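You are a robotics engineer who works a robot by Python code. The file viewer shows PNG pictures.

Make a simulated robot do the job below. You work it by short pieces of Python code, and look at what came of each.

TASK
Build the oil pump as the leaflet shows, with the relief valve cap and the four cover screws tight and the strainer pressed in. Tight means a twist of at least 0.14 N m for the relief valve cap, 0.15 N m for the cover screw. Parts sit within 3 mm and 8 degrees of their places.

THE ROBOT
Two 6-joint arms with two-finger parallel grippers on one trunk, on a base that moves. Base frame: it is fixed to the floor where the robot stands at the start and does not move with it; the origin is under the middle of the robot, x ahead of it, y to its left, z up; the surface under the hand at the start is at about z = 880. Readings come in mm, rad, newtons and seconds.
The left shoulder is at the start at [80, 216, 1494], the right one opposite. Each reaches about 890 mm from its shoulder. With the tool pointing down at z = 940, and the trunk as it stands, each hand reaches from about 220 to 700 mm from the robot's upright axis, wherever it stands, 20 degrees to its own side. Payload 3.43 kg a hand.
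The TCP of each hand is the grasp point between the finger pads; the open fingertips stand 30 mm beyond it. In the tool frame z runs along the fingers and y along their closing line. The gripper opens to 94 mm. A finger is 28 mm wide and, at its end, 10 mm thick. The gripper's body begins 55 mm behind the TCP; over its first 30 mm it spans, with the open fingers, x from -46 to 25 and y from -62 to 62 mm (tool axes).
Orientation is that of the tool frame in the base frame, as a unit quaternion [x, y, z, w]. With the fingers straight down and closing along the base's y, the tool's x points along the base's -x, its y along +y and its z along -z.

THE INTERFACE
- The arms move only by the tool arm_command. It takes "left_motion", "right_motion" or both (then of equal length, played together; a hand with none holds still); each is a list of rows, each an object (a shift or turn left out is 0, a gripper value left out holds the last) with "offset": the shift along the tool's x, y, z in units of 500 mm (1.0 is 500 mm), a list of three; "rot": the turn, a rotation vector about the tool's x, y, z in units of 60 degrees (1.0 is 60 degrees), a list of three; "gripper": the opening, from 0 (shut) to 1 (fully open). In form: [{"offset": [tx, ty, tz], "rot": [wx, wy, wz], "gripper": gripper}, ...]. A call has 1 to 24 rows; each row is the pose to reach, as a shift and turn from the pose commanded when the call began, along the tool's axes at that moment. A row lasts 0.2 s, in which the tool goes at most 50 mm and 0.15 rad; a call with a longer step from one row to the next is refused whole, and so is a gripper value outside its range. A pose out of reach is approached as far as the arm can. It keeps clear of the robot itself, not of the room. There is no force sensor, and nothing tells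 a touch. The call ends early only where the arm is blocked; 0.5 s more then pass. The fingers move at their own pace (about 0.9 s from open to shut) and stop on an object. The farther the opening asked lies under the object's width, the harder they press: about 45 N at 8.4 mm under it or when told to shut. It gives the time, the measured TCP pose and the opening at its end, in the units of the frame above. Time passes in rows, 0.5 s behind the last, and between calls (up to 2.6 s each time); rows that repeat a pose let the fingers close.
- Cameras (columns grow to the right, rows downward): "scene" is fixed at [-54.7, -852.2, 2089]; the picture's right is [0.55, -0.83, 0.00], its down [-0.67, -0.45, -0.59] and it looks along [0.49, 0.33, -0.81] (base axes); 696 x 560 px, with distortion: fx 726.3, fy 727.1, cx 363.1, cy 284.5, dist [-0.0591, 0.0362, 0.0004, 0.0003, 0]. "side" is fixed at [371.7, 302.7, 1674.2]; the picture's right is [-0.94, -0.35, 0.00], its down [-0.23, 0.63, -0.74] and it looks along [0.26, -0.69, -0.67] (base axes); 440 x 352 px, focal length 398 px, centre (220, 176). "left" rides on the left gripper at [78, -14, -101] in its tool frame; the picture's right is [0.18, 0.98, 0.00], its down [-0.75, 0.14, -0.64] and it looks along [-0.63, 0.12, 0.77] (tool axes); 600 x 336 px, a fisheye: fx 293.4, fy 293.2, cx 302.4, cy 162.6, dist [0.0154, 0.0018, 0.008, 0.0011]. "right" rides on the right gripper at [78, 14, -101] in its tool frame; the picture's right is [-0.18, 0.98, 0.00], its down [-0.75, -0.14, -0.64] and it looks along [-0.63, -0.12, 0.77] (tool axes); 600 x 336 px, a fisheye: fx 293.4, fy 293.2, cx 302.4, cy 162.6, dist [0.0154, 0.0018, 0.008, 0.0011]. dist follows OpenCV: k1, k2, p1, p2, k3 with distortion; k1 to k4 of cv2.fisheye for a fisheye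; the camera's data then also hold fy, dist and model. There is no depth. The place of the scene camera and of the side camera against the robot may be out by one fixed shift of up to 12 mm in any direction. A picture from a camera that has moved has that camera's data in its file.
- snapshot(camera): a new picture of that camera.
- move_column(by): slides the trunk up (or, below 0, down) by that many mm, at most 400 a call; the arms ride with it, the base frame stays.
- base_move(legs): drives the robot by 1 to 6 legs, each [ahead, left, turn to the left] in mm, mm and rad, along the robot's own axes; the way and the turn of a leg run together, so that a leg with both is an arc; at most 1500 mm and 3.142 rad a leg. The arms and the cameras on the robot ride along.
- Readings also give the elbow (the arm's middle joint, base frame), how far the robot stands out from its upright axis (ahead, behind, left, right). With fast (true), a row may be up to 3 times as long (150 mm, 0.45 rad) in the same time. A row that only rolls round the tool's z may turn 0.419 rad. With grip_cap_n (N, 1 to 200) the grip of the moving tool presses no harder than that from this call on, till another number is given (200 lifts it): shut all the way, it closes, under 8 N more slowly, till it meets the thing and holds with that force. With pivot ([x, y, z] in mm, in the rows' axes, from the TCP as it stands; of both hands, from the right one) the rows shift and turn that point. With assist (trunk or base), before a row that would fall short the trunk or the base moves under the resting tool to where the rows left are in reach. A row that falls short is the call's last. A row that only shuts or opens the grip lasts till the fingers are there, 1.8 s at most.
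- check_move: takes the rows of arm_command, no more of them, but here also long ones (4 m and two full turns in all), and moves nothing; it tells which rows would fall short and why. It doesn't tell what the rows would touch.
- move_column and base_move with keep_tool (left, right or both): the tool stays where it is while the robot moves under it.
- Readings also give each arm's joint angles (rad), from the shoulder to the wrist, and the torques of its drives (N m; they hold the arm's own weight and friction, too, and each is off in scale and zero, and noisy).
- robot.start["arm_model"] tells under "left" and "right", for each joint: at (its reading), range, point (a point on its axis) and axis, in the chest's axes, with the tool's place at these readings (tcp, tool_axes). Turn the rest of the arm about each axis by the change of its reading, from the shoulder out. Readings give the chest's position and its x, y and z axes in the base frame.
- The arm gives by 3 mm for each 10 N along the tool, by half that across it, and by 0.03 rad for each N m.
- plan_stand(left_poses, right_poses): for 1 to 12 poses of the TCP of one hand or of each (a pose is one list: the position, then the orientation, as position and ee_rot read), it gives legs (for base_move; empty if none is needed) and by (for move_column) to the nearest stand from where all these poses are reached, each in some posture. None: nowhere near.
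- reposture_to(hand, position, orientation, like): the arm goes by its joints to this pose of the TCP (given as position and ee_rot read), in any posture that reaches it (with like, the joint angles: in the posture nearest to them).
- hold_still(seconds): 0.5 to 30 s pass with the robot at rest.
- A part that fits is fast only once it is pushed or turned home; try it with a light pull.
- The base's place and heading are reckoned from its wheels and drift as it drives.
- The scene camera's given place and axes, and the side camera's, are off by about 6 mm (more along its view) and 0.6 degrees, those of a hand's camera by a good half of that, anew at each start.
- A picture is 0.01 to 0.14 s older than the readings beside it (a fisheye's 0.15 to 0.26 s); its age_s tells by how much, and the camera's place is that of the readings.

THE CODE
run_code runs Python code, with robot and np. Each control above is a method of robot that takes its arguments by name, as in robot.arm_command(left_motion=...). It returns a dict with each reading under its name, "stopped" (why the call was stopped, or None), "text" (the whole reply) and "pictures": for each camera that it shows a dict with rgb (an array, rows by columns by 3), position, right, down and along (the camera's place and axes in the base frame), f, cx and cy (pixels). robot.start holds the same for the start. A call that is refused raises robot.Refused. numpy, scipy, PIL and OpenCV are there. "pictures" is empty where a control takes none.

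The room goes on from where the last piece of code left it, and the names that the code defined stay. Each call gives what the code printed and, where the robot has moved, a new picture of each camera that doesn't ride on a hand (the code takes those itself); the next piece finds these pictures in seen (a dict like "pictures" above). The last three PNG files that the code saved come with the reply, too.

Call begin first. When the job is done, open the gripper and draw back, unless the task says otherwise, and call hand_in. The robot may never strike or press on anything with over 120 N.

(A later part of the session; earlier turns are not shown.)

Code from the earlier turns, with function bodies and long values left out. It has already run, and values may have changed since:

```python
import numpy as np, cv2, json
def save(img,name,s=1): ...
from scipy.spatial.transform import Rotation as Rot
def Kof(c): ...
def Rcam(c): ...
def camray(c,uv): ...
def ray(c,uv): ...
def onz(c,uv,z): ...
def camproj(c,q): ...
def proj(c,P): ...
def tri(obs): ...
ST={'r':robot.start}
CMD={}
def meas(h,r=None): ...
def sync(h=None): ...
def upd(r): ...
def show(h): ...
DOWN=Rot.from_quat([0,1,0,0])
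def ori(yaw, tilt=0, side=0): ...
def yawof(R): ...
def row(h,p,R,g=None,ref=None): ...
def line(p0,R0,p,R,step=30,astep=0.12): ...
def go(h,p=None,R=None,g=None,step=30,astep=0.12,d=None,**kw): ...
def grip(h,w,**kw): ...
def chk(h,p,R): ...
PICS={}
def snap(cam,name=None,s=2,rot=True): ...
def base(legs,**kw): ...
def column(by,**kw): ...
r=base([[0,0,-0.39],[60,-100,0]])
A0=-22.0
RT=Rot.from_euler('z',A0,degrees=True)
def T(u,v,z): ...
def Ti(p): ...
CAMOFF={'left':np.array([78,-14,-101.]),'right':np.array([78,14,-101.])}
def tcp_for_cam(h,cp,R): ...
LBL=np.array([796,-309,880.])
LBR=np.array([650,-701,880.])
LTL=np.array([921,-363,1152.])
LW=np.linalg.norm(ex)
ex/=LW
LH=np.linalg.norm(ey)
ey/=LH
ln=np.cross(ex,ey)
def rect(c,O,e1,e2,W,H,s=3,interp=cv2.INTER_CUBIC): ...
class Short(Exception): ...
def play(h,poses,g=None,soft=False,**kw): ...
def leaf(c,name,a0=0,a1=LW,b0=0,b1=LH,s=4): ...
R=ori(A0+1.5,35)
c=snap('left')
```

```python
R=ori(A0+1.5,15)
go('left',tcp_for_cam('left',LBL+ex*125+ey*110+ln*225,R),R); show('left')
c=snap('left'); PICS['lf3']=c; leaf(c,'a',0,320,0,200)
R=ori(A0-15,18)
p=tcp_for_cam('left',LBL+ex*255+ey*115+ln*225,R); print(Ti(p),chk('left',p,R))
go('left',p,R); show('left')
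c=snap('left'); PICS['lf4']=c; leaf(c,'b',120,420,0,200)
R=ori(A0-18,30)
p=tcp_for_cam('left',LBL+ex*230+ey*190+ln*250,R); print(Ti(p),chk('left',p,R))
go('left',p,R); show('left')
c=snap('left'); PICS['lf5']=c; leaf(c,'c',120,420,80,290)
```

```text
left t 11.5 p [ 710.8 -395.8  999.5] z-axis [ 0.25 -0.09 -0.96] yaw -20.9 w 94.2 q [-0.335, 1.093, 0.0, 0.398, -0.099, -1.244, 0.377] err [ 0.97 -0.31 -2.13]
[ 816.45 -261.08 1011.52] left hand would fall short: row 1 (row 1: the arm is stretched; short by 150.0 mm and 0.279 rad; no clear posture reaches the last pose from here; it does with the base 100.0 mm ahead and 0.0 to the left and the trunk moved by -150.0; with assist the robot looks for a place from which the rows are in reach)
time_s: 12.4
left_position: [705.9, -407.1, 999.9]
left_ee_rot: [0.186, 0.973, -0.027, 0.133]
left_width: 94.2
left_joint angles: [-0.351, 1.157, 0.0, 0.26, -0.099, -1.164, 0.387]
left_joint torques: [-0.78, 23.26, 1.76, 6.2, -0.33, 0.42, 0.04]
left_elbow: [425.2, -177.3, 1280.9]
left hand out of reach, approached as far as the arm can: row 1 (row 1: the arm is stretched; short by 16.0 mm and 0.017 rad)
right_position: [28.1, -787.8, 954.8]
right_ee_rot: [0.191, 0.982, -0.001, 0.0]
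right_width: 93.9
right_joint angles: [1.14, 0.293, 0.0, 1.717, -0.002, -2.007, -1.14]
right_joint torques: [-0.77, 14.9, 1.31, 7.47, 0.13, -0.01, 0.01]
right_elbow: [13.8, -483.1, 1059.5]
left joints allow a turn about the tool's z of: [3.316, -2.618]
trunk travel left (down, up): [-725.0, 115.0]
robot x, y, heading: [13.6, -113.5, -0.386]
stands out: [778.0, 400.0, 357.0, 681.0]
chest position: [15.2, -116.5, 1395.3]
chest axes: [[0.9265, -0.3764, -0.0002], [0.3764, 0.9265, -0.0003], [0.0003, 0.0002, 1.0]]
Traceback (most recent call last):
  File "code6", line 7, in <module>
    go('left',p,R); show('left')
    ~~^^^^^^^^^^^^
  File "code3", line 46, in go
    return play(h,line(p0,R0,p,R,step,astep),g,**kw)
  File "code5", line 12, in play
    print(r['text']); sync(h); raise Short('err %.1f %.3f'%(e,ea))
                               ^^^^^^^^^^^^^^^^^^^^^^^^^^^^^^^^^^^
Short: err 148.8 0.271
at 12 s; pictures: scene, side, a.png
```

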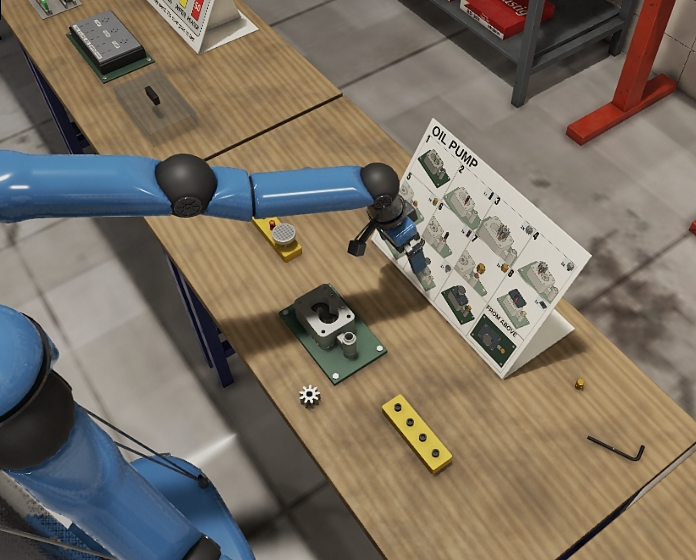

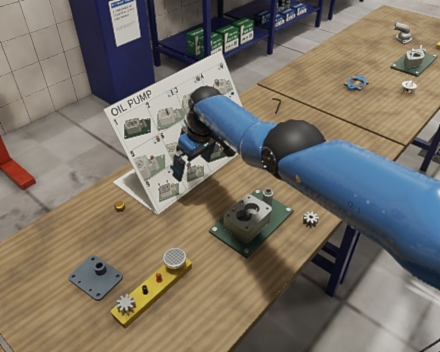

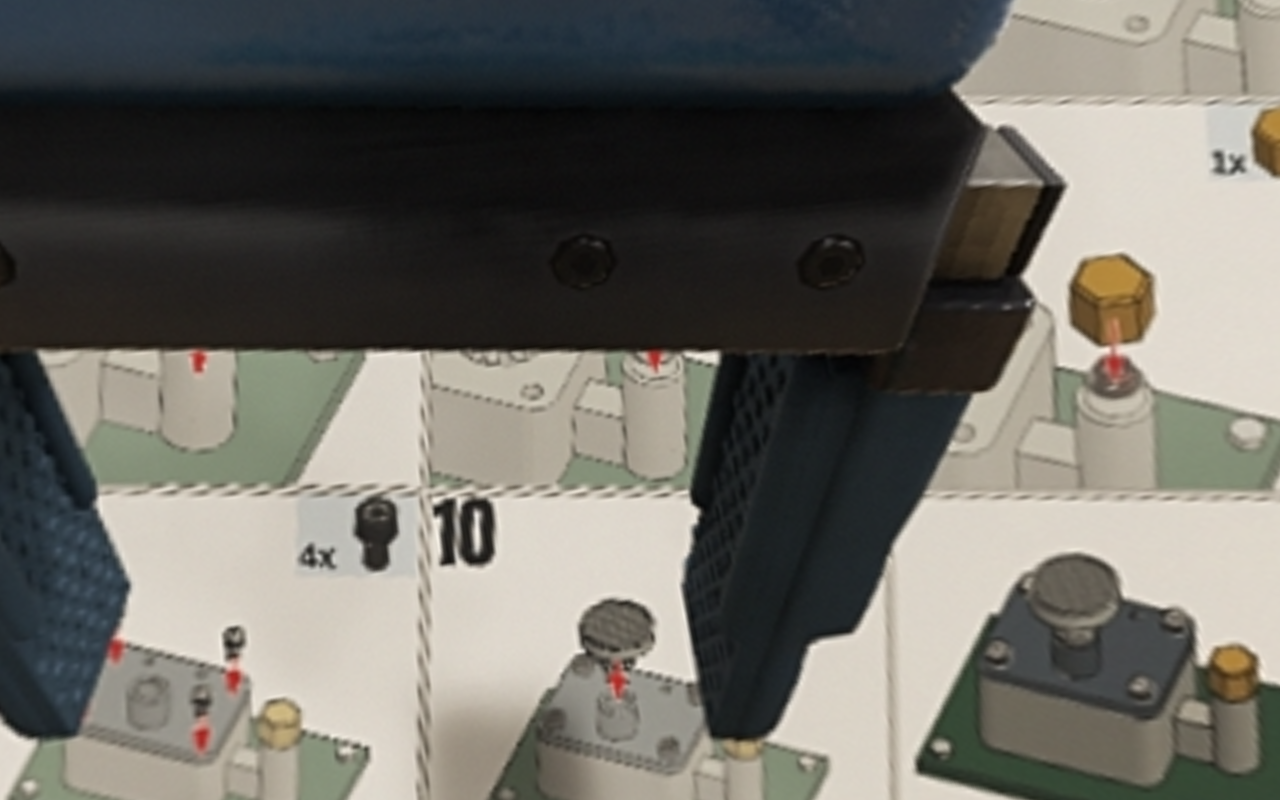

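```python
go('left',T(700,-80,1060),ori(A0,10))
go('left',T(560,260,1060),ori(A0),step=40)
go('right',T(520,-520,1030),ori(A0),step=40)
base([[100,0,0]])
robot.hold_still(seconds=1); upd(robot.hold_still(seconds=0.5)); sync()
R=ori(A0+1.5,30)
p=tcp_for_cam('right',LBL+ex*355+ey*170+ln*245,R); print(Ti(p),chk('right',p,R))
go('right',T(700,-400,1100),R)
go('right',p,R); show('right')
c=snap('right'); PICS['lf4']=c; leaf(c,'a',180,420,60,290)
R=ori(A0+1.5,18)
p=tcp_for_cam('right',LBL+ex*355+ey*115+ln*230,R); print(Ti(p),chk('right',p,R))
go('right',p,R); show('right')
c=snap('right'); PICS['lf5']=c; leaf(c,'b',180,420,0,200)
```

```text
time_s: 15.1
left_position: [621.0, -274.9, 1061.3]
left_ee_rot: [0.193, 0.979, -0.013, 0.072]
left_width: 94.2
left_joint angles: [-0.262, 0.625, 0.0, 1.522, -0.045, -2.005, 0.236]
left_joint torques: [-1.04, 17.65, 1.47, 5.8, -0.3, 0.2, 0.04]
left_elbow: [365.7, -92.1, 1122.8]
left hand out of reach, approached as far as the arm can: row 2 (row 2: joint 5 at its end (1 is at the shoulder); short by 13.0 mm and 0.017 rad)
right_position: [28.0, -787.6, 954.7]
right_ee_rot: [0.191, 0.982, -0.001, 0.0]
right_width: 93.9
right_joint angles: [1.14, 0.293, 0.0, 1.717, -0.002, -2.007, -1.14]
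right_joint torques: [-0.72, 13.83, 0.97, 7.63, 0.06, -0.05, -0.02]
right_elbow: [14.2, -484.5, 1057.0]
left joints allow a turn about the tool's z of: [3.142, -2.618]
trunk travel left (down, up): [-725.0, 115.0]
robot x, y, heading: [13.6, -113.3, -0.386]
stands out: [658.0, 400.0, 357.0, 681.0]
chest position: [15.1, -116.6, 1395.1]
chest axes: [[0.9264, -0.3765, -0.0002], [0.3765, 0.9264, 0.0], [0.0002, 0.0, 1.0]]
Traceback (most recent call last):
  File "code7", line 3, in <module>
    go('left',T(560,260,1060),ori(A0),step=40)
    ~~^^^^^^^^^^^^^^^^^^^^^^^^^^^^^^^^^^^^^^^^
  File "code3", line 46, in go
    return play(h,line(p0,R0,p,R,step,astep),g,**kw)
  File "code5", line 12, in play
    print(r['text']); sync(h); raise Short('err %.1f %.3f'%(e,ea))
                               ^^^^^^^^^^^^^^^^^^^^^^^^^^^^^^^^^^^
Short: err 306.2 0.146
at 15 s; pictures: scene, side
```

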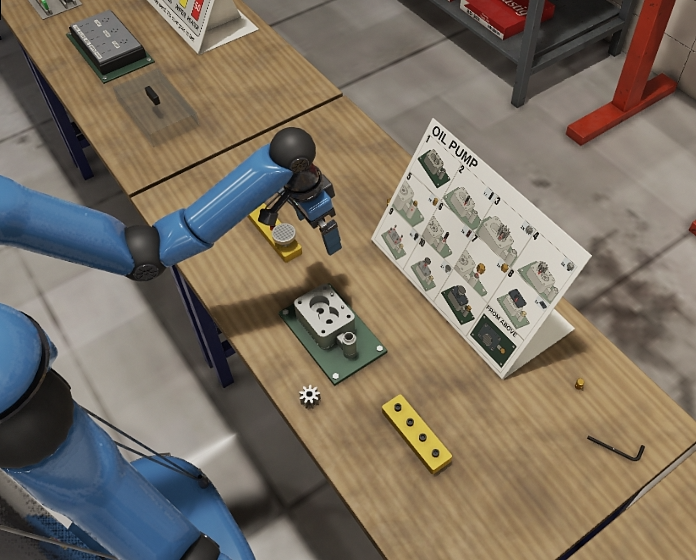

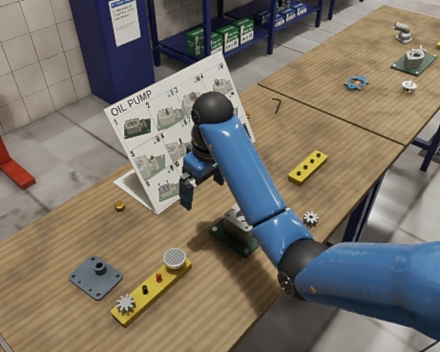

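```python
def settle(t=0.6):
    upd(robot.hold_still(seconds=t))
go('left',T(690,-10,1000),ori(A0,5))
column(105); settle(1); sync()
go('left',T(600,260,1040),ori(A0),step=40)
go('right',T(480,-580,1040),ori(A0),step=40)
base([[100,0,0]])
settle(1.5); sync()
R=ori(A0+1.5,30)
p=tcp_for_cam('right',LBL+ex*355+ey*170+ln*245,R); print(Ti(p),chk('right',p,R))
go('right',T(720,-400,1100),R)
go('right',p,R); show('right')
c=snap('right'); PICS['lf4']=c; leaf(c,'a',180,420,60,290)
R=ori(A0+1.5,24)
p=tcp_for_cam('right',LBL+ex*355+ey*105+ln*240,R); print(Ti(p),chk('right',p,R))
go('right',p,R); show('right')
c=snap('right'); PICS['lf5']=c; leaf(c,'b',180,420,0,200)
```

```text
chest [15.6, -115.5, 1495.5]
base [106.0, -156.3, -0.381] [591.0, 368.0, 425.0, 541.0]
[ 838.84 -358.01 1093.15] every row is in reach
right t 30.3 p [ 644.1 -644.6 1093.5] z-axis [ 0.46 -0.17 -0.87] yaw -20.3 w 93.9 q [0.082, 0.471, 0.0, 1.478, 0.054, -1.431, -0.106] err [0.45 1.58 0.35]
[ 808.55 -358.84 1020.7 ] every row is in reach
right t 32.0 p [ 615.9 -635.2 1021.4] z-axis [ 0.38 -0.14 -0.91] yaw -20.1 w 93.9 q [0.086, 0.401, 0.0, 1.389, 0.049, -1.374, -0.115] err [0.65 0.39 0.7 ]
at 32 s; pictures: scene, side, a.png, b.png
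```

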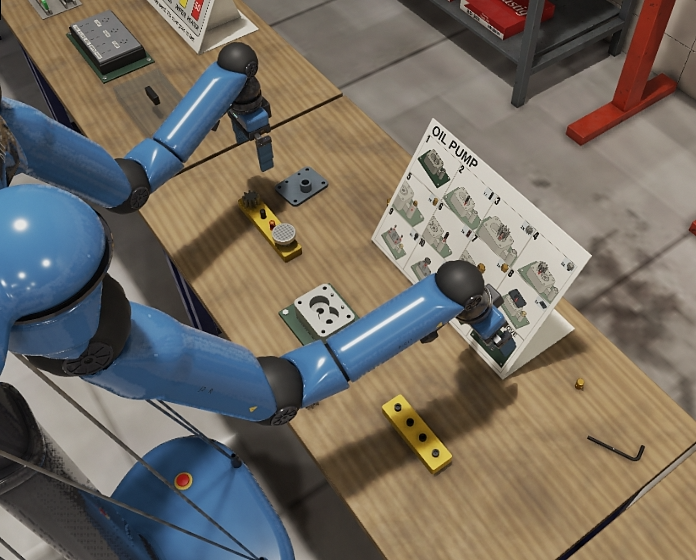

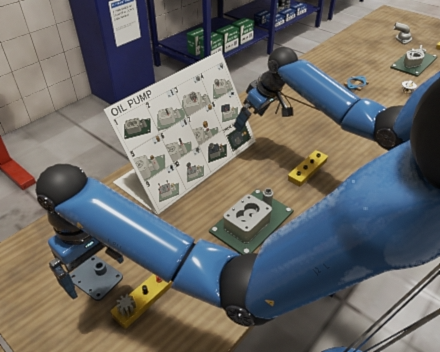

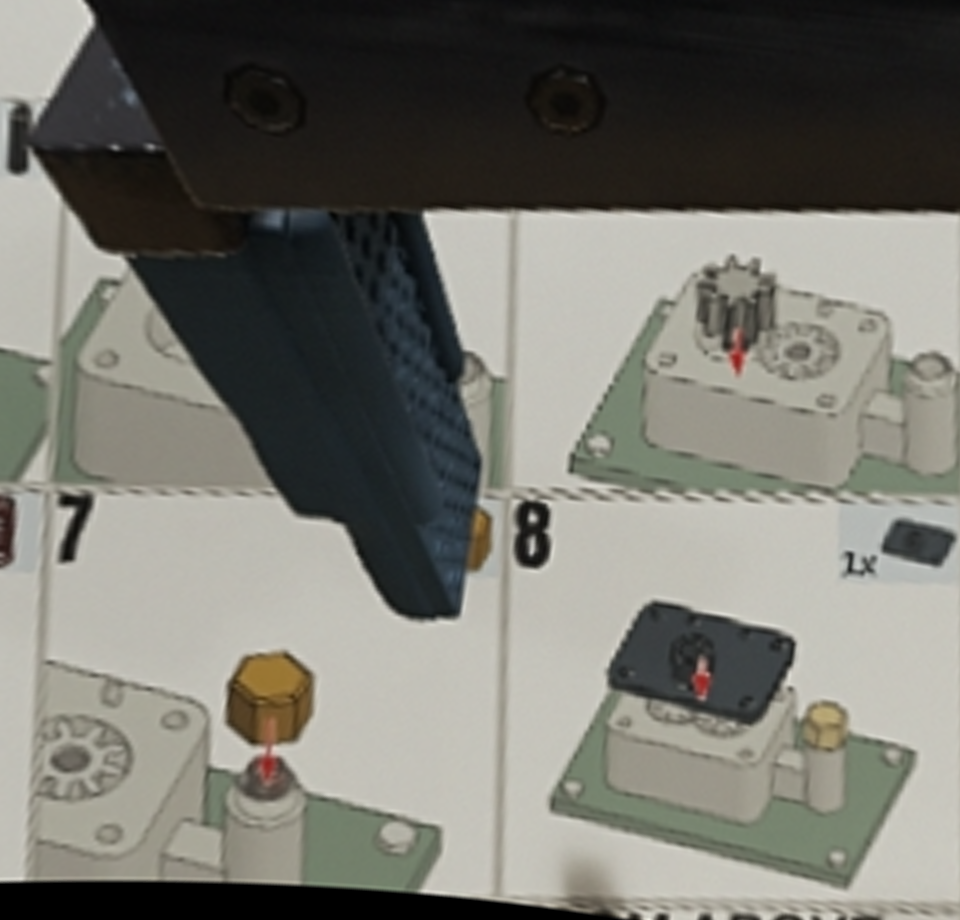

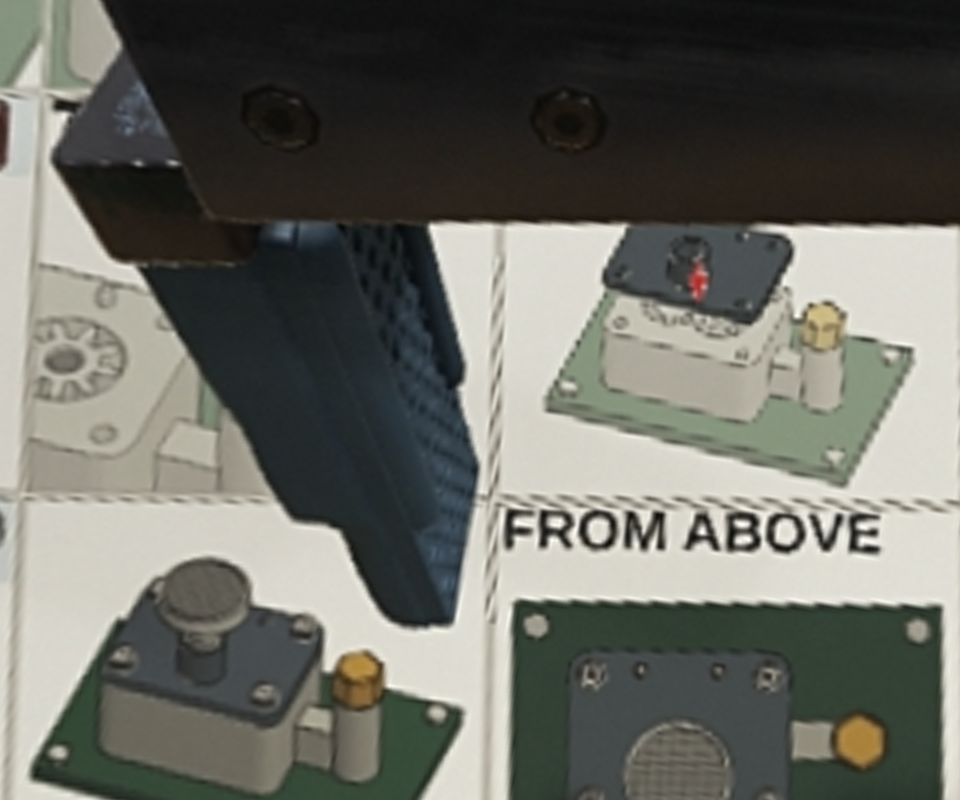

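```python
go('right',T(650,-480,1030),ori(A0),step=40)
go('left',T(660,60,1030),ori(A0),step=40)
go('left',T(650,-100,1010),ori(A0),step=40); settle(); show('left')
c=snap('left','l')
def topview(c,ctr,z,W,H,s,name=None,grid=10):
    # u up, v to the left
    O=T(ctr[0]+H/2,ctr[1]+W/2,z)
    im=rect(c,O,T(0,-1,0),T(-1,0,0),W,H,s).copy()
    if grid:
        for v in np.arange(np.ceil((ctr[1]-W/2)/grid)*grid,ctr[1]+W/2,grid):
            x=int(round((ctr[1]+W/2-v)*s)); cv2.line(im,(x,0),(x,8),(255,0,0),1); cv2.putText(im,'%d'%v,(x-14,20),0,0.38,(255,0,0),1)
        for u in np.arange(np.ceil((ctr[0]-H/2)/grid)*grid,ctr[0]+H/2,grid):
            y=int(round((ctr[0]+H/2-u)*s)); cv2.line(im,(0,y),(8,y),(255,0,0),1); cv2.putText(im,'%d'%u,(10,y+4),0,0.38,(255,0,0),1)
    if name: save(im,name+'.png')
    return im
topview(c,(650,-115),940,200,150,6,'a');
```

```text
left t 38.2 p [ 565.  -336.5 1008.3] z-axis [ 0.  0. -1.] yaw -22.0 w 94.2 q [-0.475, 0.332, 0.0, 1.51, -0.002, -1.84, 0.475] err [-0.21 -0.29 -1.7 ]
at 38 s; pictures: scene, side, l.png, a.png
```

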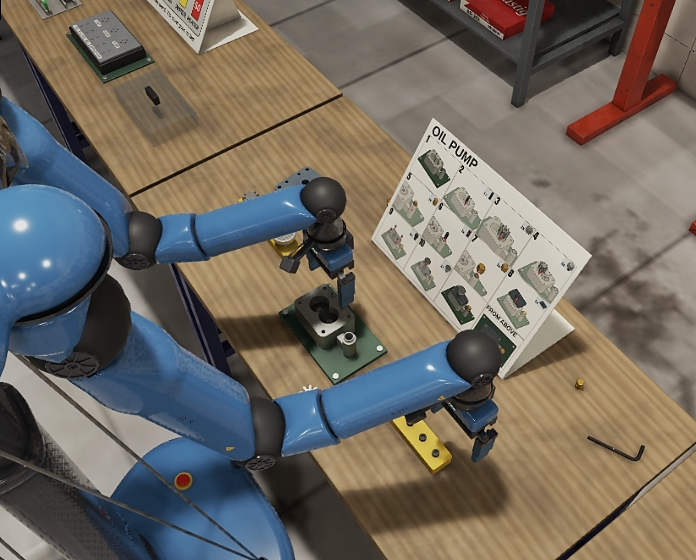

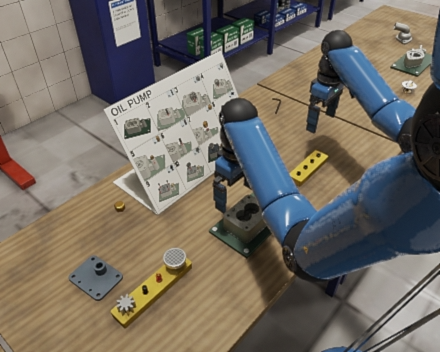

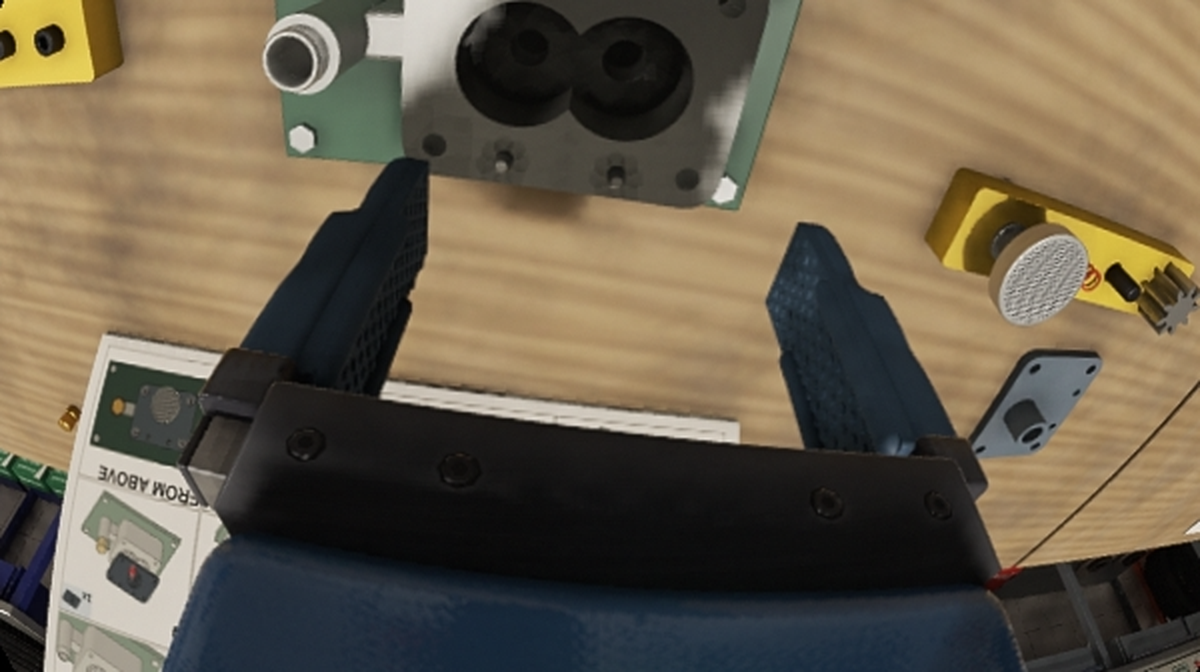

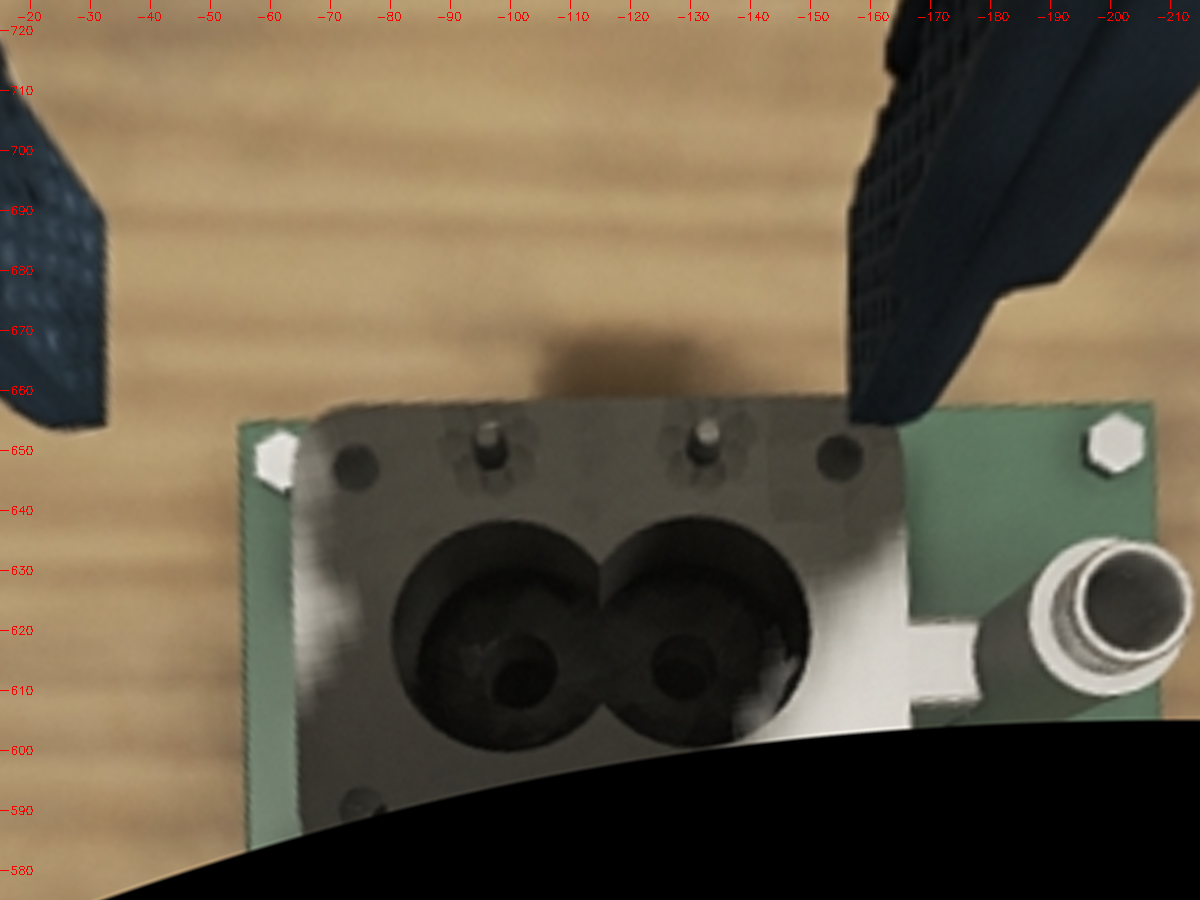

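```python
def sheet(ims,name,cols=3,s=1):
    h=max(i.shape[0] for i in ims);w=max(i.shape[1] for i in ims)
    rows=(len(ims)+cols-1)//cols; o=np.zeros((rows*h,cols*w,3),np.uint8)
    for k,i in enumerate(ims): o[k//cols*h:k//cols*h+i.shape[0],k%cols*w:k%cols*w+i.shape[1]]=i
    save(o,name+'.png',s)
VL=[]
for (u,v,z,dy,t) in [(612,-120,995,0,0),(615,-125,995,45,0),(620,-125,995,90,0),(620,-120,995,135,0),(600,-110,1030,60,0),(615,-115,995,-45,0),(620,-125,995,-90,0),(620,-120,1025,-130,0),(590,-150,1000,-20,0),(605,-80,1020,0,0),(640,-115,1000,0,15),(590,-115,1000,0,-12)]:
    R=ori(A0+dy,t)
    tx=chk('left',T(u,v,z),R)
    if 'short' in tx: print(dy,tx); continue
    go('left',T(u,v,z),R,astep=0.14); settle(); show('left')
    VL.append(snap('left'))
sheet([c['rgb'][:240,60:540] for c in VL],'a',3)
```

```text
left t 39.7 p [ 523.3 -341.5  995.1] z-axis [ 0. -0. -1.] yaw -22.0 w 94.2 q [-0.553, 0.26, 0.0, 1.569, -0.002, -1.829, 0.553] err [ 0.82 -0.98  0.1 ]
left t 41.8 p [ 525.  -347.2  996.1] z-axis [ 0.  0. -1.] yaw 22.8 w 94.2 q [-0.557, 0.278, 0.0, 1.546, -0.002, -1.824, 1.34] err [ 1.61 -0.92  1.1 ]
left t 44.0 p [ 528.4 -348.9  994.6] z-axis [-0.  0. -1.] yaw 67.7 w 94.2 q [-0.553, 0.288, 0.0, 1.529, 0.0, -1.819, 2.119] err [ 0.37 -0.75 -0.4 ]
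left t 46.1 p [ 529.8 -344.1  995.6] z-axis [ 0.  0. -1.] yaw 113.0 w 94.2 q [-0.545, 0.283, 0.0, 1.536, -0.003, -1.822, 2.901] err [-0.1  -0.58  0.6 ]
left t 49.2 p [ 516.  -327.1 1029.7] z-axis [ 0.    0.01 -1.  ] yaw 37.9 w 94.2 q [-0.548, 0.239, 0.0, 1.709, -0.005, -1.948, 1.592] err [ 0.9  -0.35 -0.3 ]
left t 53.0 p [ 526.9 -336.7  994.1] z-axis [ 0.  0. -1.] yaw -67.2 w 94.2 q [-0.539, 0.258, 0.0, 1.571, 0.0, -1.827, -0.248] err [-0.24  0.31 -0.9 ]
left t 55.1 p [ 528.7 -350.   994.9] z-axis [-0.  0. -1.] yaw -112.2 w 94.2 q [-0.552, 0.291, 0.0, 1.525, 0.0, -1.82, -1.021] err [ 0.67 -1.85 -0.1 ]
left t 57.0 p [ 531.8 -345.8 1024.6] z-axis [-0. -0. -1.] yaw -152.2 w 94.2 q [-0.541, 0.3, 0.0, 1.607, -0.002, -1.909, -1.73] err [ 1.9  -2.28 -0.4 ]
left t 60.8 p [ 490.6 -360.6  999.5] z-axis [ 0.  0. -1.] yaw -42.3 w 94.2 q [-0.639, 0.258, 0.0, 1.588, -0.005, -1.845, 0.283] err [-0.25 -0.5  -0.5 ]
left t 62.4 p [ 533.2 -301.8 1020.7] z-axis [ 0.  0. -1.] yaw -22.0 w 94.2 q [-0.478, 0.206, 0.0, 1.724, 0.0, -1.93, 0.476] err [ 2.22 -0.99  0.7 ]
left t 63.9 p [ 550.7 -346.8  999.8] z-axis [ 0.25 -0.1  -0.96] yaw -21.9 w 94.2 q [-0.574, 0.19, 0.0, 1.656, -0.145, -1.621, 0.552] err [ 0.38 -0.43 -0.2 ]
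left t 65.8 p [ 503.7 -326.1  999.1] z-axis [-0.19  0.08 -0.98] yaw -22.0 w 94.2 q [-0.52, 0.297, 0.0, 1.515, 0.11, -1.988, 0.557] err [-0.26  1.54 -0.9 ]
at 66 s; pictures: scene, side, a.png
```

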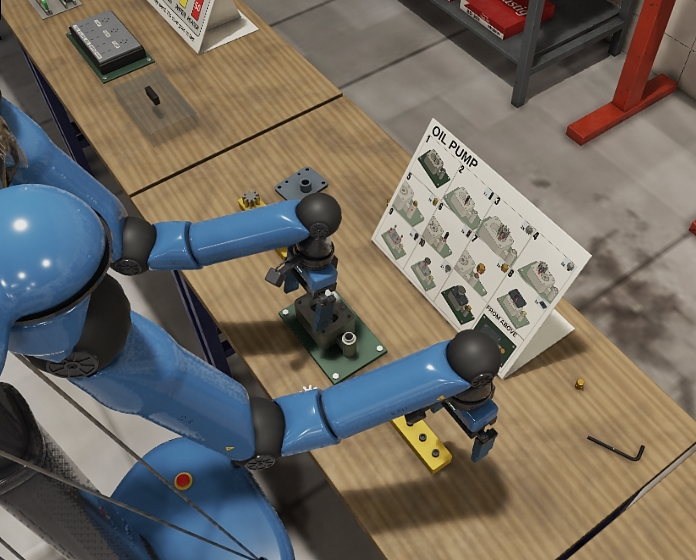

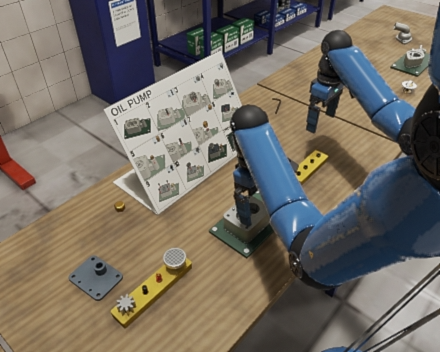

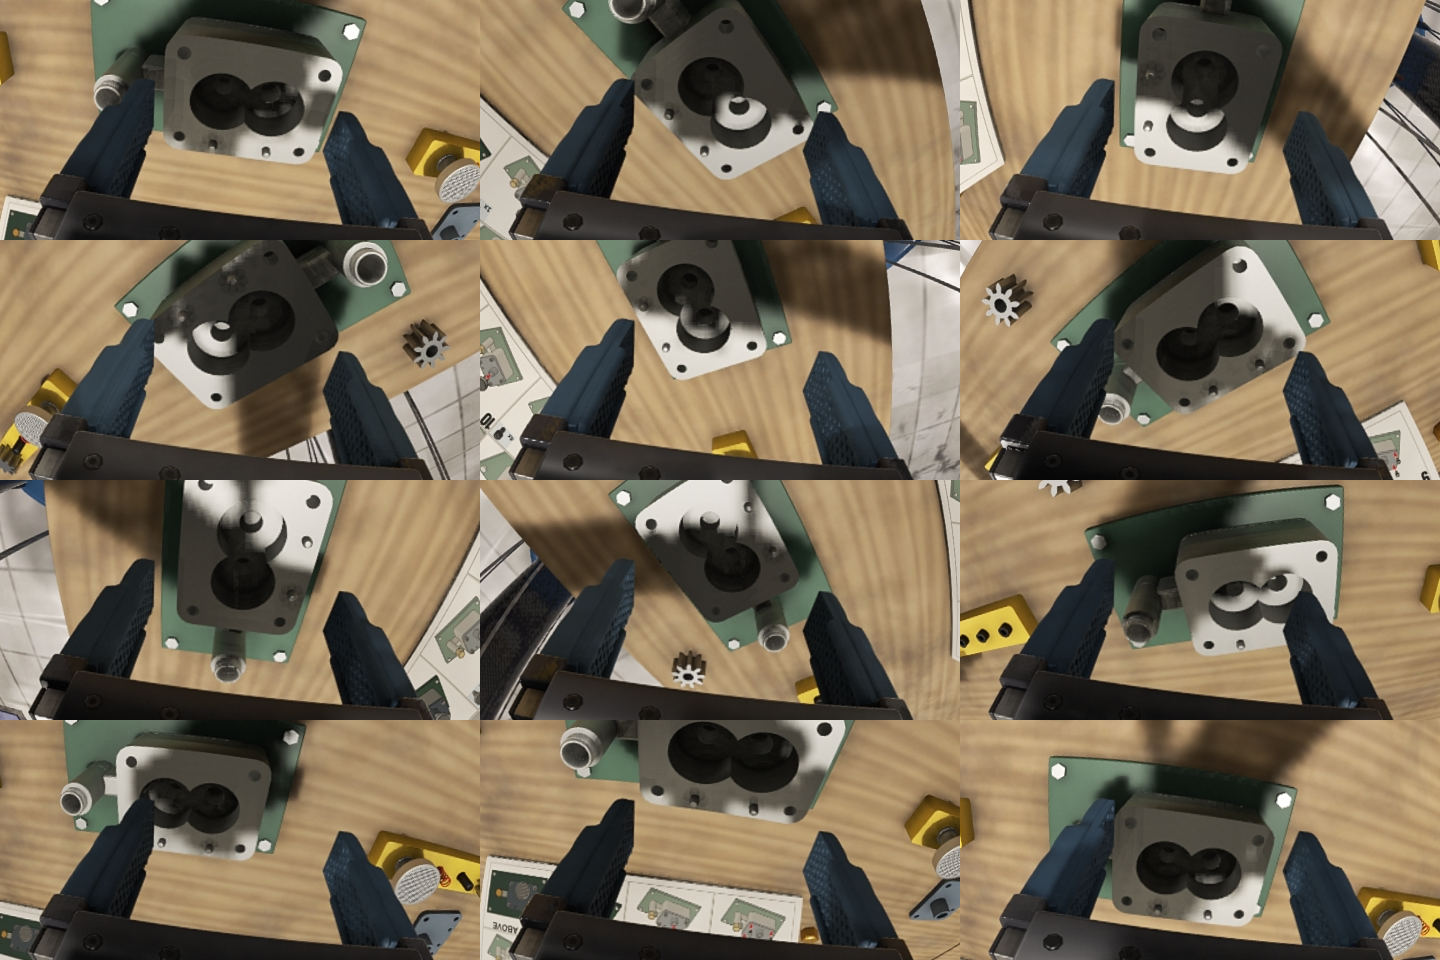

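```python
from scipy.optimize import least_squares
from scipy import ndimage as ndi
for c in VL[:3]:
    p,R=c['tcp']; print(R.inv().apply(c['position']-p), (R.inv()*Rot.from_matrix(Rcam(c))).as_rotvec(degrees=True))
def pk(i,x,y): return (VL[i],(x%480+60,y%240))
h1=tri([pk(0,179,136),pk(2,1150,152),pk(8,1210,645)][:1]+[pk(8,1210,645),pk(9,133,757)][:1]);
hFL=tri([pk(0,298,152),pk(1,724,165),pk(2,1150,152),pk(4,681,367),pk(6,313,501),pk(11,1237,918)][:5]);print(Ti(hFL[0]),hFL[1])
hNL=tri([pk(0,324,76),pk(1,797,128),pk(2,1234,160),pk(3,216,397),pk(5,1240,266),pk(7,651,524),pk(8,1323,556)]);print(Ti(hNL[0]),hNL[1])
sheet([topview(c,(620,-130),940,170,110,2.8) for c in VL],'a',3)
```

```text
[  78.31  -14.7  -100.12] [-33.08 -27.38  76.02]
[ 78.38 -14.25 -99.75] [-33.17 -27.49  76.02]
[  77.85  -13.54 -100.33] [-33.14 -27.46  76.01]
[649.34 -74.71 933.53] [array([-1. , -1.4]), array([0.4, 2. ]), array([-2.5, -1.2]), array([-0.6,  1.4]), array([-4.6, -0.6])]
[590.65 -76.05 935.37] [array([-1. , -0.5]), array([-1. ,  1.5]), array([-4.1,  2.3]), array([1.1, 0.5]), array([-2.3, -1.5]), array([-2.1, -0.4]), array([-3.1, -1.3])]
at 66 s; pictures: a.png
```

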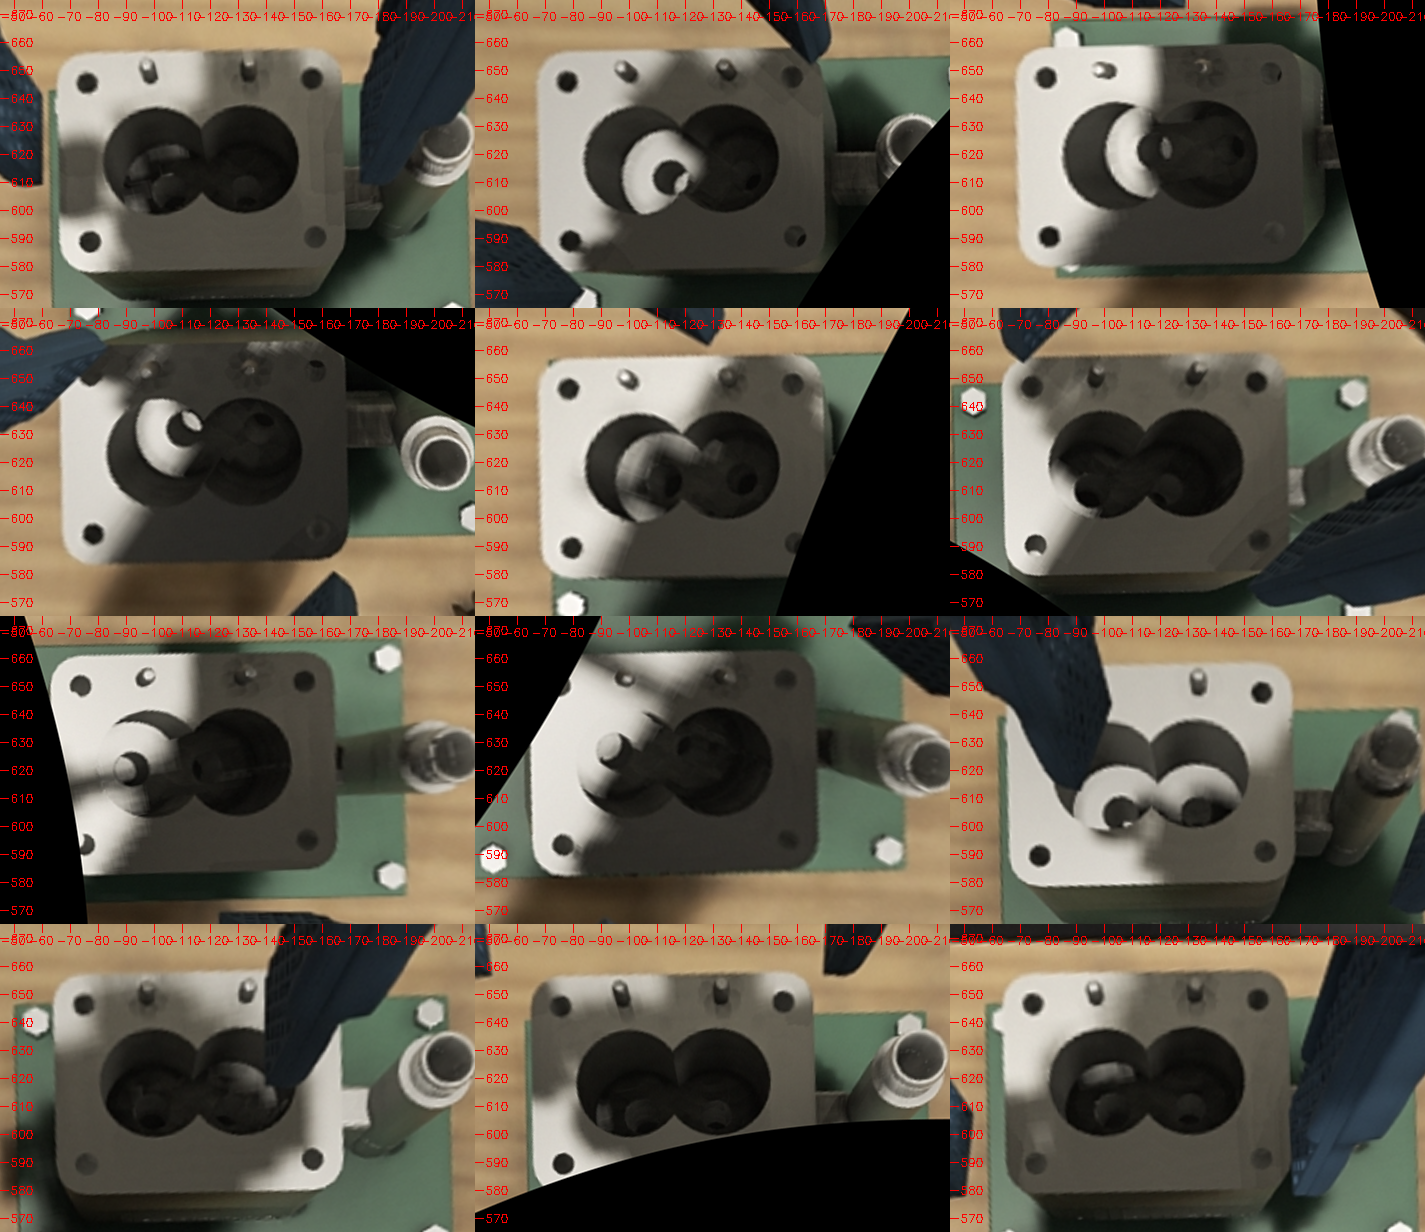

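```python
def lum(c,mode='log'):
    k='_'+mode
    if k not in c:
        im=c['rgb'].astype(float)
        if mode=='log': g=np.log(im.mean(2)+12)
        elif mode=='lin': g=im.mean(2)/100
        elif mode=='blue': g=np.log(im[...,2]+12)
        elif mode=='red': g=(im[...,0]-im[...,1])/(im.sum(2)+30)*6
        elif mode=='yel': g=(im[...,0]-im[...,2])/(im.sum(2)+30)*6
        c[k]=g
    return c[k]
def samp(c,P,mode='log'):
    sh=P.shape[:-1]; uv=proj(c,P.reshape(-1,3))
    v=ndi.map_coordinates(lum(c,mode),[uv[:,1],uv[:,0]],order=1,cval=np.nan)
    return v.reshape(sh)
def TT(u,v,z):
    u,v,z=np.broadcast_arrays(u,v,z); return np.stack([u,v,z],-1).astype(float)@RT.as_matrix().T
def fitcircle(c,ctr,z,r,pol=1,search=3,arc=None,mode='log',fixr=False,w=1.2,n=72,thr=0.05):
    # pol=+1: outside brighter
    an=np.linspace(0,2*np.pi,n,endpoint=False)
    if arc is not None: an=np.radians(np.linspace(arc[0],arc[1],n))
    cs,sn=np.cos(an),np.sin(an); u0,v0=ctr[:2]
    if search>0:
        g=np.arange(-search,search+.01,0.4); U,V=np.meshgrid(u0+g,v0+g); U=U.ravel()[:,None];V=V.ravel()[:,None]
        d=samp(c,TT(U+(r+.7)*cs,V+(r+.7)*sn,z),mode)-samp(c,TT(U+(r-.7)*cs,V+(r-.7)*sn,z),mode)
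        d=np.nan_to_num(d); d=np.abs(d) if pol==0 else d*pol
        sc_=np.tanh(d/0.15).sum(1); k=sc_.argmax(); u0,v0=U[k,0],V[k,0]
    rr=r
    for it in range(3):
        t=np.arange(-w-.4,w+.41,0.1)
        pr=samp(c,TT(u0+(rr+t)*cs[:,None],v0+(rr+t)*sn[:,None],z),mode)
        # locate in linear intensity where log was asked
        pl=np.exp(pr) if mode in('log','blue') else pr
        d=pr[:,8:]-pr[:,:-8]; dl=pl[:,8:]-pl[:,:-8]; tt=t[4:-4]
        d=np.nan_to_num(d);dl=np.nan_to_num(dl)
        d,dl=(np.abs(d),np.abs(dl)) if pol==0 else (d*pol,dl*pol)
        k=dl.argmax(1); ii=np.arange(len(an)); st=d[ii,k]
        wt=np.clip(dl-0.6*dl[ii,k][:,None],0,None)*(np.abs(tt[None]-tt[k][:,None])<0.7)
        e=(wt*tt).sum(1)/(wt.sum(1)+1e-9)
        ok=(st>thr)&(k>0)&(k<len(tt)-1)
        if ok.sum()<10: return None
        pu=u0+(rr+e[ok])*cs[ok];pv=v0+(rr+e[ok])*sn[ok]
        f=lambda x:np.hypot(pu-x[0],pv-x[1])-(r if fixr else x[2])
        s=least_squares(f,[u0,v0,rr],loss='cauchy',f_scale=0.15); u0,v0,rr=s.x
    res=np.abs(s.fun); q=(res<0.3).sum()/len(an)
    return dict(u=u0,v=v0,r=rr,q=q,z=z,uv=proj(c,T(u0,v0,z)))
ZT=935
FE={'FL':(648.5,-74.8,ZT,3.8,None),'FR':(650,-157,ZT,3.8,None),'NL':(590.5,-76,ZT,3.8,None),'NR':(592,-158.3,ZT,3.8,None),
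    'PL':(620,-101,ZT,19.8,(-40,220)),'PR':(620.5,-132,ZT,19.8,(140,400))}
def detect(views,FE,search=4,qmin=0.6,verbose=True):
    obs=[]
    for i,c in enumerate(views):
        s=''
        for k,(u,v,z,r,arc) in FE.items():
            f=fitcircle(c,(u,v),z,r,1,search,arc)
            if f and f['q']>=qmin and abs(f['r']-r)<0.5+0.02*r:
                obs.append((i,k,f['uv'],f)); s+=' %s(%.1f %.1f r%.1f q%.1f)'%(k,f['u'],f['v'],f['r'],f['q'])
        if verbose: print(i,s)
    return obs
OL=detect(VL,FE)
```

```text
0  FL(649.0 -74.1 r3.9 q1.0) FR(650.7 -157.0 r3.9 q1.0) NL(590.5 -75.2 r4.0 q1.0) NR(592.3 -158.1 r4.0 q1.0) PL(620.3 -99.9 r19.9 q0.9) PR(621.0 -132.2 r19.9 q1.0)
1  FL(648.4 -74.2 r3.8 q0.9) FR(650.1 -157.1 r4.0 q1.0) NL(589.5 -75.4 r3.9 q0.9) NR(591.4 -158.1 r4.1 q1.0) PL(619.5 -100.1 r19.9 q0.8) PR(620.2 -132.2 r19.9 q1.0)
2  FL(647.8 -75.2 r3.9 q1.0) FR(649.3 -157.9 r4.1 q0.9) NL(589.2 -76.3 r3.8 q1.0) PL(619.0 -101.1 r19.9 q0.9) PR(619.6 -133.2 r19.9 q1.0)
3  FR(651.5 -157.1 r4.0 q0.9) NL(591.4 -75.4 r3.8 q1.0) PL(621.3 -100.3 r20.0 q0.7) PR(621.7 -132.3 r20.0 q1.0)
4  FL(648.1 -75.5 r3.9 q1.0) FR(649.9 -157.6 r4.0 q1.0) NL(589.8 -76.6 r3.9 q0.9) PL(619.4 -101.2 r19.7 q0.8) PR(620.2 -133.0 r19.8 q1.0)
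5  FL(650.1 -74.2 r4.0 q1.0) FR(651.8 -157.0 r3.9 q1.0) NL(591.7 -75.6 r4.0 q0.8) NR(593.5 -158.1 r4.0 q0.9) PL(621.5 -100.2 r19.9 q0.8) PR(622.1 -132.4 r19.8 q1.0)
6  FL(651.5 -74.5 r3.9 q0.9) FR(653.2 -157.0 r3.9 q1.0) NR(594.8 -158.1 r3.9 q1.0) PL(622.7 -100.3 r19.8 q0.7) PR(623.4 -132.3 r19.8 q1.0)
7  FR(652.0 -158.5 r3.9 q0.8) NL(591.5 -76.9 r3.9 q1.0) NR(593.4 -159.5 r3.7 q0.6) PR(622.0 -133.7 r19.9 q1.0)
8  FR(652.0 -156.7 r3.9 q1.0) NL(591.8 -75.0 r3.9 q1.0) NR(593.5 -158.0 r4.0 q1.0) PR(622.1 -132.0 r19.9 q0.9)
9  FL(649.6 -74.1 r3.8 q0.9) NL(591.0 -75.3 r4.1 q1.0) NR(592.9 -158.2 r4.0 q1.0) PL(620.8 -100.1 r19.9 q1.0) PR(621.6 -132.3 r19.9 q0.7)
10  FL(649.7 -73.5 r3.9 q1.0) FR(651.4 -156.0 r4.0 q1.0) NL(591.3 -74.4 r4.0 q1.0) PL(621.1 -99.1 r19.9 q1.0) PR(621.8 -131.3 r19.8 q1.0)
11  FL(649.8 -72.9 r3.8 q1.0) FR(651.4 -155.6 r3.9 q1.0) NL(591.2 -74.0 r4.0 q1.0) NR(593.0 -156.9 r4.0 q1.0) PL(621.1 -98.7 r19.8 q0.9) PR(621.6 -131.0 r19.8 q1.0)
at 66 s; pictures: none, as the robot has not moved
```

```python
def nominal_mount(views):
    ps=[];Rs=[]
    for c in views:
        p,R=c['tcp']; r=c.get('raw',c); ps.append(R.inv().apply(r['position']-p)); Rs.append((R.inv()*Rot.from_matrix(Rcam(r))).as_quat())
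    return np.mean(ps,0),Rot.from_quat(Rs).mean(),np.std(ps,0)
MN={'left':nominal_mount(VL)}; print(MN['left'][0],MN['left'][2])
def toolpose(c,src):
    m,Rm,_=MN[c['hand']]
    if src=='cam':
        r=c.get('raw',c); R=Rot.from_matrix(Rcam(r))*Rm.inv(); return r['position']-R.apply(m),R
    return c[src]
def BA(views,obs,FE,src,pv=False,x0=None):
    keys=list(FE); m,Rm,_=MN[views[0]['hand']]
    tp=[toolpose(c,src) for c in views]
    def unpack(x):
        return x[:3],x[3:6],{k:x[6+3*j:9+3*j] for j,k in enumerate(keys)},x[6+3*len(keys):].reshape(-1,6)
    def f(x):
        dm,dr,P,dv=unpack(x); out=[]
        cams=[]
        for i,(p,R) in enumerate(tp):
            if pv: p=p+dv[i,:3]; R=Rot.from_rotvec(dv[i,3:]/1000)*R
            cams.append((p+R.apply(m+dm),(R*Rot.from_rotvec(dr/1000)*Rm).as_matrix()))
        for i,k,uv,ff in obs:
            cp,Rc=cams[i]; out+=list((camproj(views[i],((T(*P[k])-cp)@Rc)[None])[0]-uv)/0.15)
        out+=list(dm/3.5)+list(dr/6)
        if pv: out+=list((dv/[.4,.4,.4,1.5,1.5,1.5]).ravel())
        return np.array(out)
    x=np.r_[np.zeros(6),np.array([FE[k][:3] for k in keys]).ravel(),np.zeros(6*len(views) if pv else 0)]
    s=least_squares(f,x,loss='soft_l1',f_scale=2)
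    dm,dr,P,dv=unpack(s.x)
    cov=np.linalg.pinv(s.jac.T@s.jac); sd=np.sqrt(np.diag(cov))
    print(src,'pv',pv,'rms px %.3f'%(np.sqrt(np.mean(s.fun[:2*len(obs)]**2))*.15),'dm',dm,'dr',dr,'sd',sd[:9])
    return dm,dr,P,dv
for src in['cam','tcp','cmd']:
    o=BA(VL,OL,FE,src)
o=BA(VL,OL,FE,'cam',True); print(o[2]); print(o[3])
for c in VL: print(toolpose(c,'cam')[0]-c['cmd'][0], c['tcp'][0]-c['cmd'][0], (toolpose(c,'cam')[1]*c['cmd'][1].inv()).as_rotvec()*1000)
```

```text
[  77.66  -14.64 -100.  ] [0.68 0.81 0.42]
cam pv False rms px 0.890 dm [-1.11 -3.46 -1.34] dr [-9.83  3.05 -5.73] sd [0.26 0.23 0.33 1.22 1.34 1.02 0.13 0.1  0.36]
tcp pv False rms px 0.690 dm [ 2.37 -0.64 -1.72] dr [ -1.11 -12.45   7.38] sd [0.35 0.26 0.37 1.41 1.87 1.17 0.12 0.1  0.38]
cmd pv False rms px 0.882 dm [ 1.46 -0.12  0.19] dr [  6.24 -17.72  -6.52] sd [0.39 0.3  0.5  1.59 1.97 1.6  0.17 0.12 0.47]
cam pv True rms px 0.058 dm [ 0.01 -1.45 -0.3 ] dr [-2.12 -3.03  0.16] sd [0.58 0.45 1.42 1.62 1.6  3.92 0.34 0.37 1.78]
{'FL': array([649.5 , -75.09, 936.37]), 'FR': array([ 651.07, -157.47,  936.4 ]), 'NL': array([591.13, -76.28, 936.53]), 'NR': array([ 592.87, -158.6 ,  936.31]), 'PL': array([ 620.81, -100.86,  936.38]), 'PR': array([ 621.42, -132.87,  936.43])}
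[[ 0.63  0.21 -0.21  0.01 -0.62  0.03]
 [ 0.57  0.06 -0.33  0.26  0.02  0.06]
 [ 0.66 -0.02  0.06 -0.46 -0.21  0.46]
 [-1.61 -0.87 -0.02 -0.38  0.51  1.48]
 [ 0.17  0.16  0.8   0.61 -0.46 -0.15]
 [ 0.18  0.29  0.21  0.32 -0.28 -0.75]
 [-0.8   0.04  0.29 -0.02  0.7  -0.5 ]
 [ 0.3   0.04 -0.28  0.13 -0.3  -0.06]
 [-0.01  0.46 -0.24  0.1   0.14  0.13]
 [ 0.04  0.18 -0.27  0.54 -0.1  -0.28]
 [-0.43 -0.29  0.3  -0.13 -0.07 -0.04]
 [-0.59 -0.55 -0.11 -0.85  0.67 -0.06]]
[-0.09 -0.63 -0.03] [ 0.82 -0.98  0.1 ] [ 1.03 -1.05 -0.35]
[ 0.7  -0.86  0.78] [ 1.61 -0.92  1.1 ] [ 0.65 -0.78 -3.32]
[-0.79 -0.65 -0.19] [ 0.37 -0.75 -0.4 ] [ 3.05  1.73 -6.24]
[ 2.05 -0.27  0.29] [-0.1  -0.58  0.6 ] [ 6.15 -0.3  -0.57]
[ 1.12 -0.34 -1.16] [ 0.9  -0.35 -0.3 ] [ 4.04 -3.83 -0.81]
[-0.15 -0.63 -0.56] [-0.24  0.31 -0.9 ] [-2.29  0.28 -3.07]
[ 1.87 -1.87 -0.26] [ 0.67 -1.85 -0.1 ] [ 2.33  1.04 -2.28]
[ 1.35 -1.59  0.28] [ 1.9  -2.28 -0.4 ] [ 1.01  2.04 -2.88]
[ 0.39 -1.25  0.15] [-0.25 -0.5  -0.5 ] [ 2.52 -5.17 -4.49]
[ 1.95 -0.76  1.13] [ 2.22 -0.99  0.7 ] [-1.21 -1.41 -0.28]
[ 0.49  0.07 -0.75] [ 0.38 -0.43 -0.2 ] [ 1.1  -4.76  0.39]
[ 1.19  1.25 -1.2 ] [-0.26  1.54 -0.9 ] [-1.17 -6.16  0.6 ]
at 66 s; pictures: none, as the robot has not moved
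```

```python
_tp=toolpose
def toolpose(c,src):
    if src=='avg':
        a=_tp(c,'cam');b=c['tcp']; return (a[0]+b[0])/2,Rot.from_quat([a[1].as_quat(),b[1].as_quat()]).mean()
    return _tp(c,src)
o=BA(VL,OL,FE,'avg',True); print(o[2]); print(o[3].std(0))
MT={}
def setmount(h,o):
    m,Rm,_=MN[h]; MT[h]=(m+o[0],Rot.from_rotvec(o[1]/1000)*Rm)
setmount('left',o); PL_=o[2]
def setpose(c,p,R):
    m,Rm=MT[c['hand']]; M=(R*Rm).as_matrix()
    c['position']=p+R.apply(m); c['right'],c['down'],c['along']=M[:,0],M[:,1],M[:,2]; c['pose']=(p,R)
def fix(c):
    if 'raw' not in c: c['raw']={k:np.array(c[k]) for k in('position','right','down','along')}
    if c['hand'] in MT: setpose(c,*toolpose(c,'avg'))
    return c
_snap=snap
def snap(cam,name=None,s=2):
    c=_snap(cam,name,s)
    return fix(c) if cam in('left','right') else c
for i,c in enumerate(VL):
    fix(c); p,R=c['pose']; setpose(c,p+o[3][i,:3],Rot.from_rotvec(o[3][i,3:]/1000)*R)
VR_=[]
go('left',T(620,0,1010),ori(A0))
for (u,v,z,dy,t) in [(640,130,990,0,0),(640,210,990,0,0),(650,150,990,60,0),(650,200,990,-60,0),(640,170,990,0,35)]:
    R=ori(A0+dy,t)
    tx=chk('left',T(u,v,z),R)
    if 'short' in tx: print(dy,tx); continue
    go('left',T(u,v,z),R,astep=0.14); settle(); show('left')
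    VR_.append(snap('left'))
sheet([c['rgb'][:220,100:500] for c in VR_],'a',2,1.8)
```

```text
avg pv True rms px 0.055 dm [ 0.13 -1.2  -1.67] dr [-1.88 -3.29  2.31] sd [0.56 0.44 1.24 1.61 1.59 3.86 0.32 0.35 1.61]
{'FL': array([649.63, -75.08, 937.57]), 'FR': array([ 651.03, -157.56,  937.6 ]), 'NL': array([591.2 , -76.15, 937.69]), 'NR': array([ 592.76, -158.56,  937.5 ]), 'PL': array([ 620.86, -100.83,  937.57]), 'PR': array([ 621.4 , -132.87,  937.62])}
[0.21 0.33 0.27 0.41 0.29 0.52]
left t 69.2 p [ 644.7 -118.6  990.2] z-axis [ 0.  0. -1.] yaw -22.0 w 94.2 q [0.042, 0.159, 0.0, 1.695, -0.002, -1.854, -0.042] err [2.6  0.61 0.2 ]
left t 70.8 p [670.8 -46.7 991.2] z-axis [ 0.  0. -1.] yaw -22.0 w 94.2 q [0.23, 0.18, 0.0, 1.667, -0.002, -1.847, -0.23] err [-1.27 -1.66  1.2 ]
left t 73.8 p [ 660.1 -106.6  989.3] z-axis [ 0.    0.01 -1.  ] yaw 37.6 w 94.2 q [0.084, 0.187, 0.0, 1.655, -0.007, -1.841, 0.955] err [ 1.24 -2.18 -0.7 ]
left t 78.0 p [679.  -58.5 990.5] z-axis [ 0.  0. -1.] yaw -82.0 w 94.2 q [0.206, 0.204, 0.0, 1.634, -0.002, -1.834, -1.251] err [ 1.41 -0.44  0.5 ]
left t 81.0 p [659.1 -81.8 990.6] z-axis [ 0.54 -0.22 -0.82] yaw -22.1 w 94.2 q [0.195, -0.166, 0.0, 1.936, 0.124, -1.168, -0.211] err [2.02 0.33 0.6 ]
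at 81 s; pictures: scene, side, a.png
```

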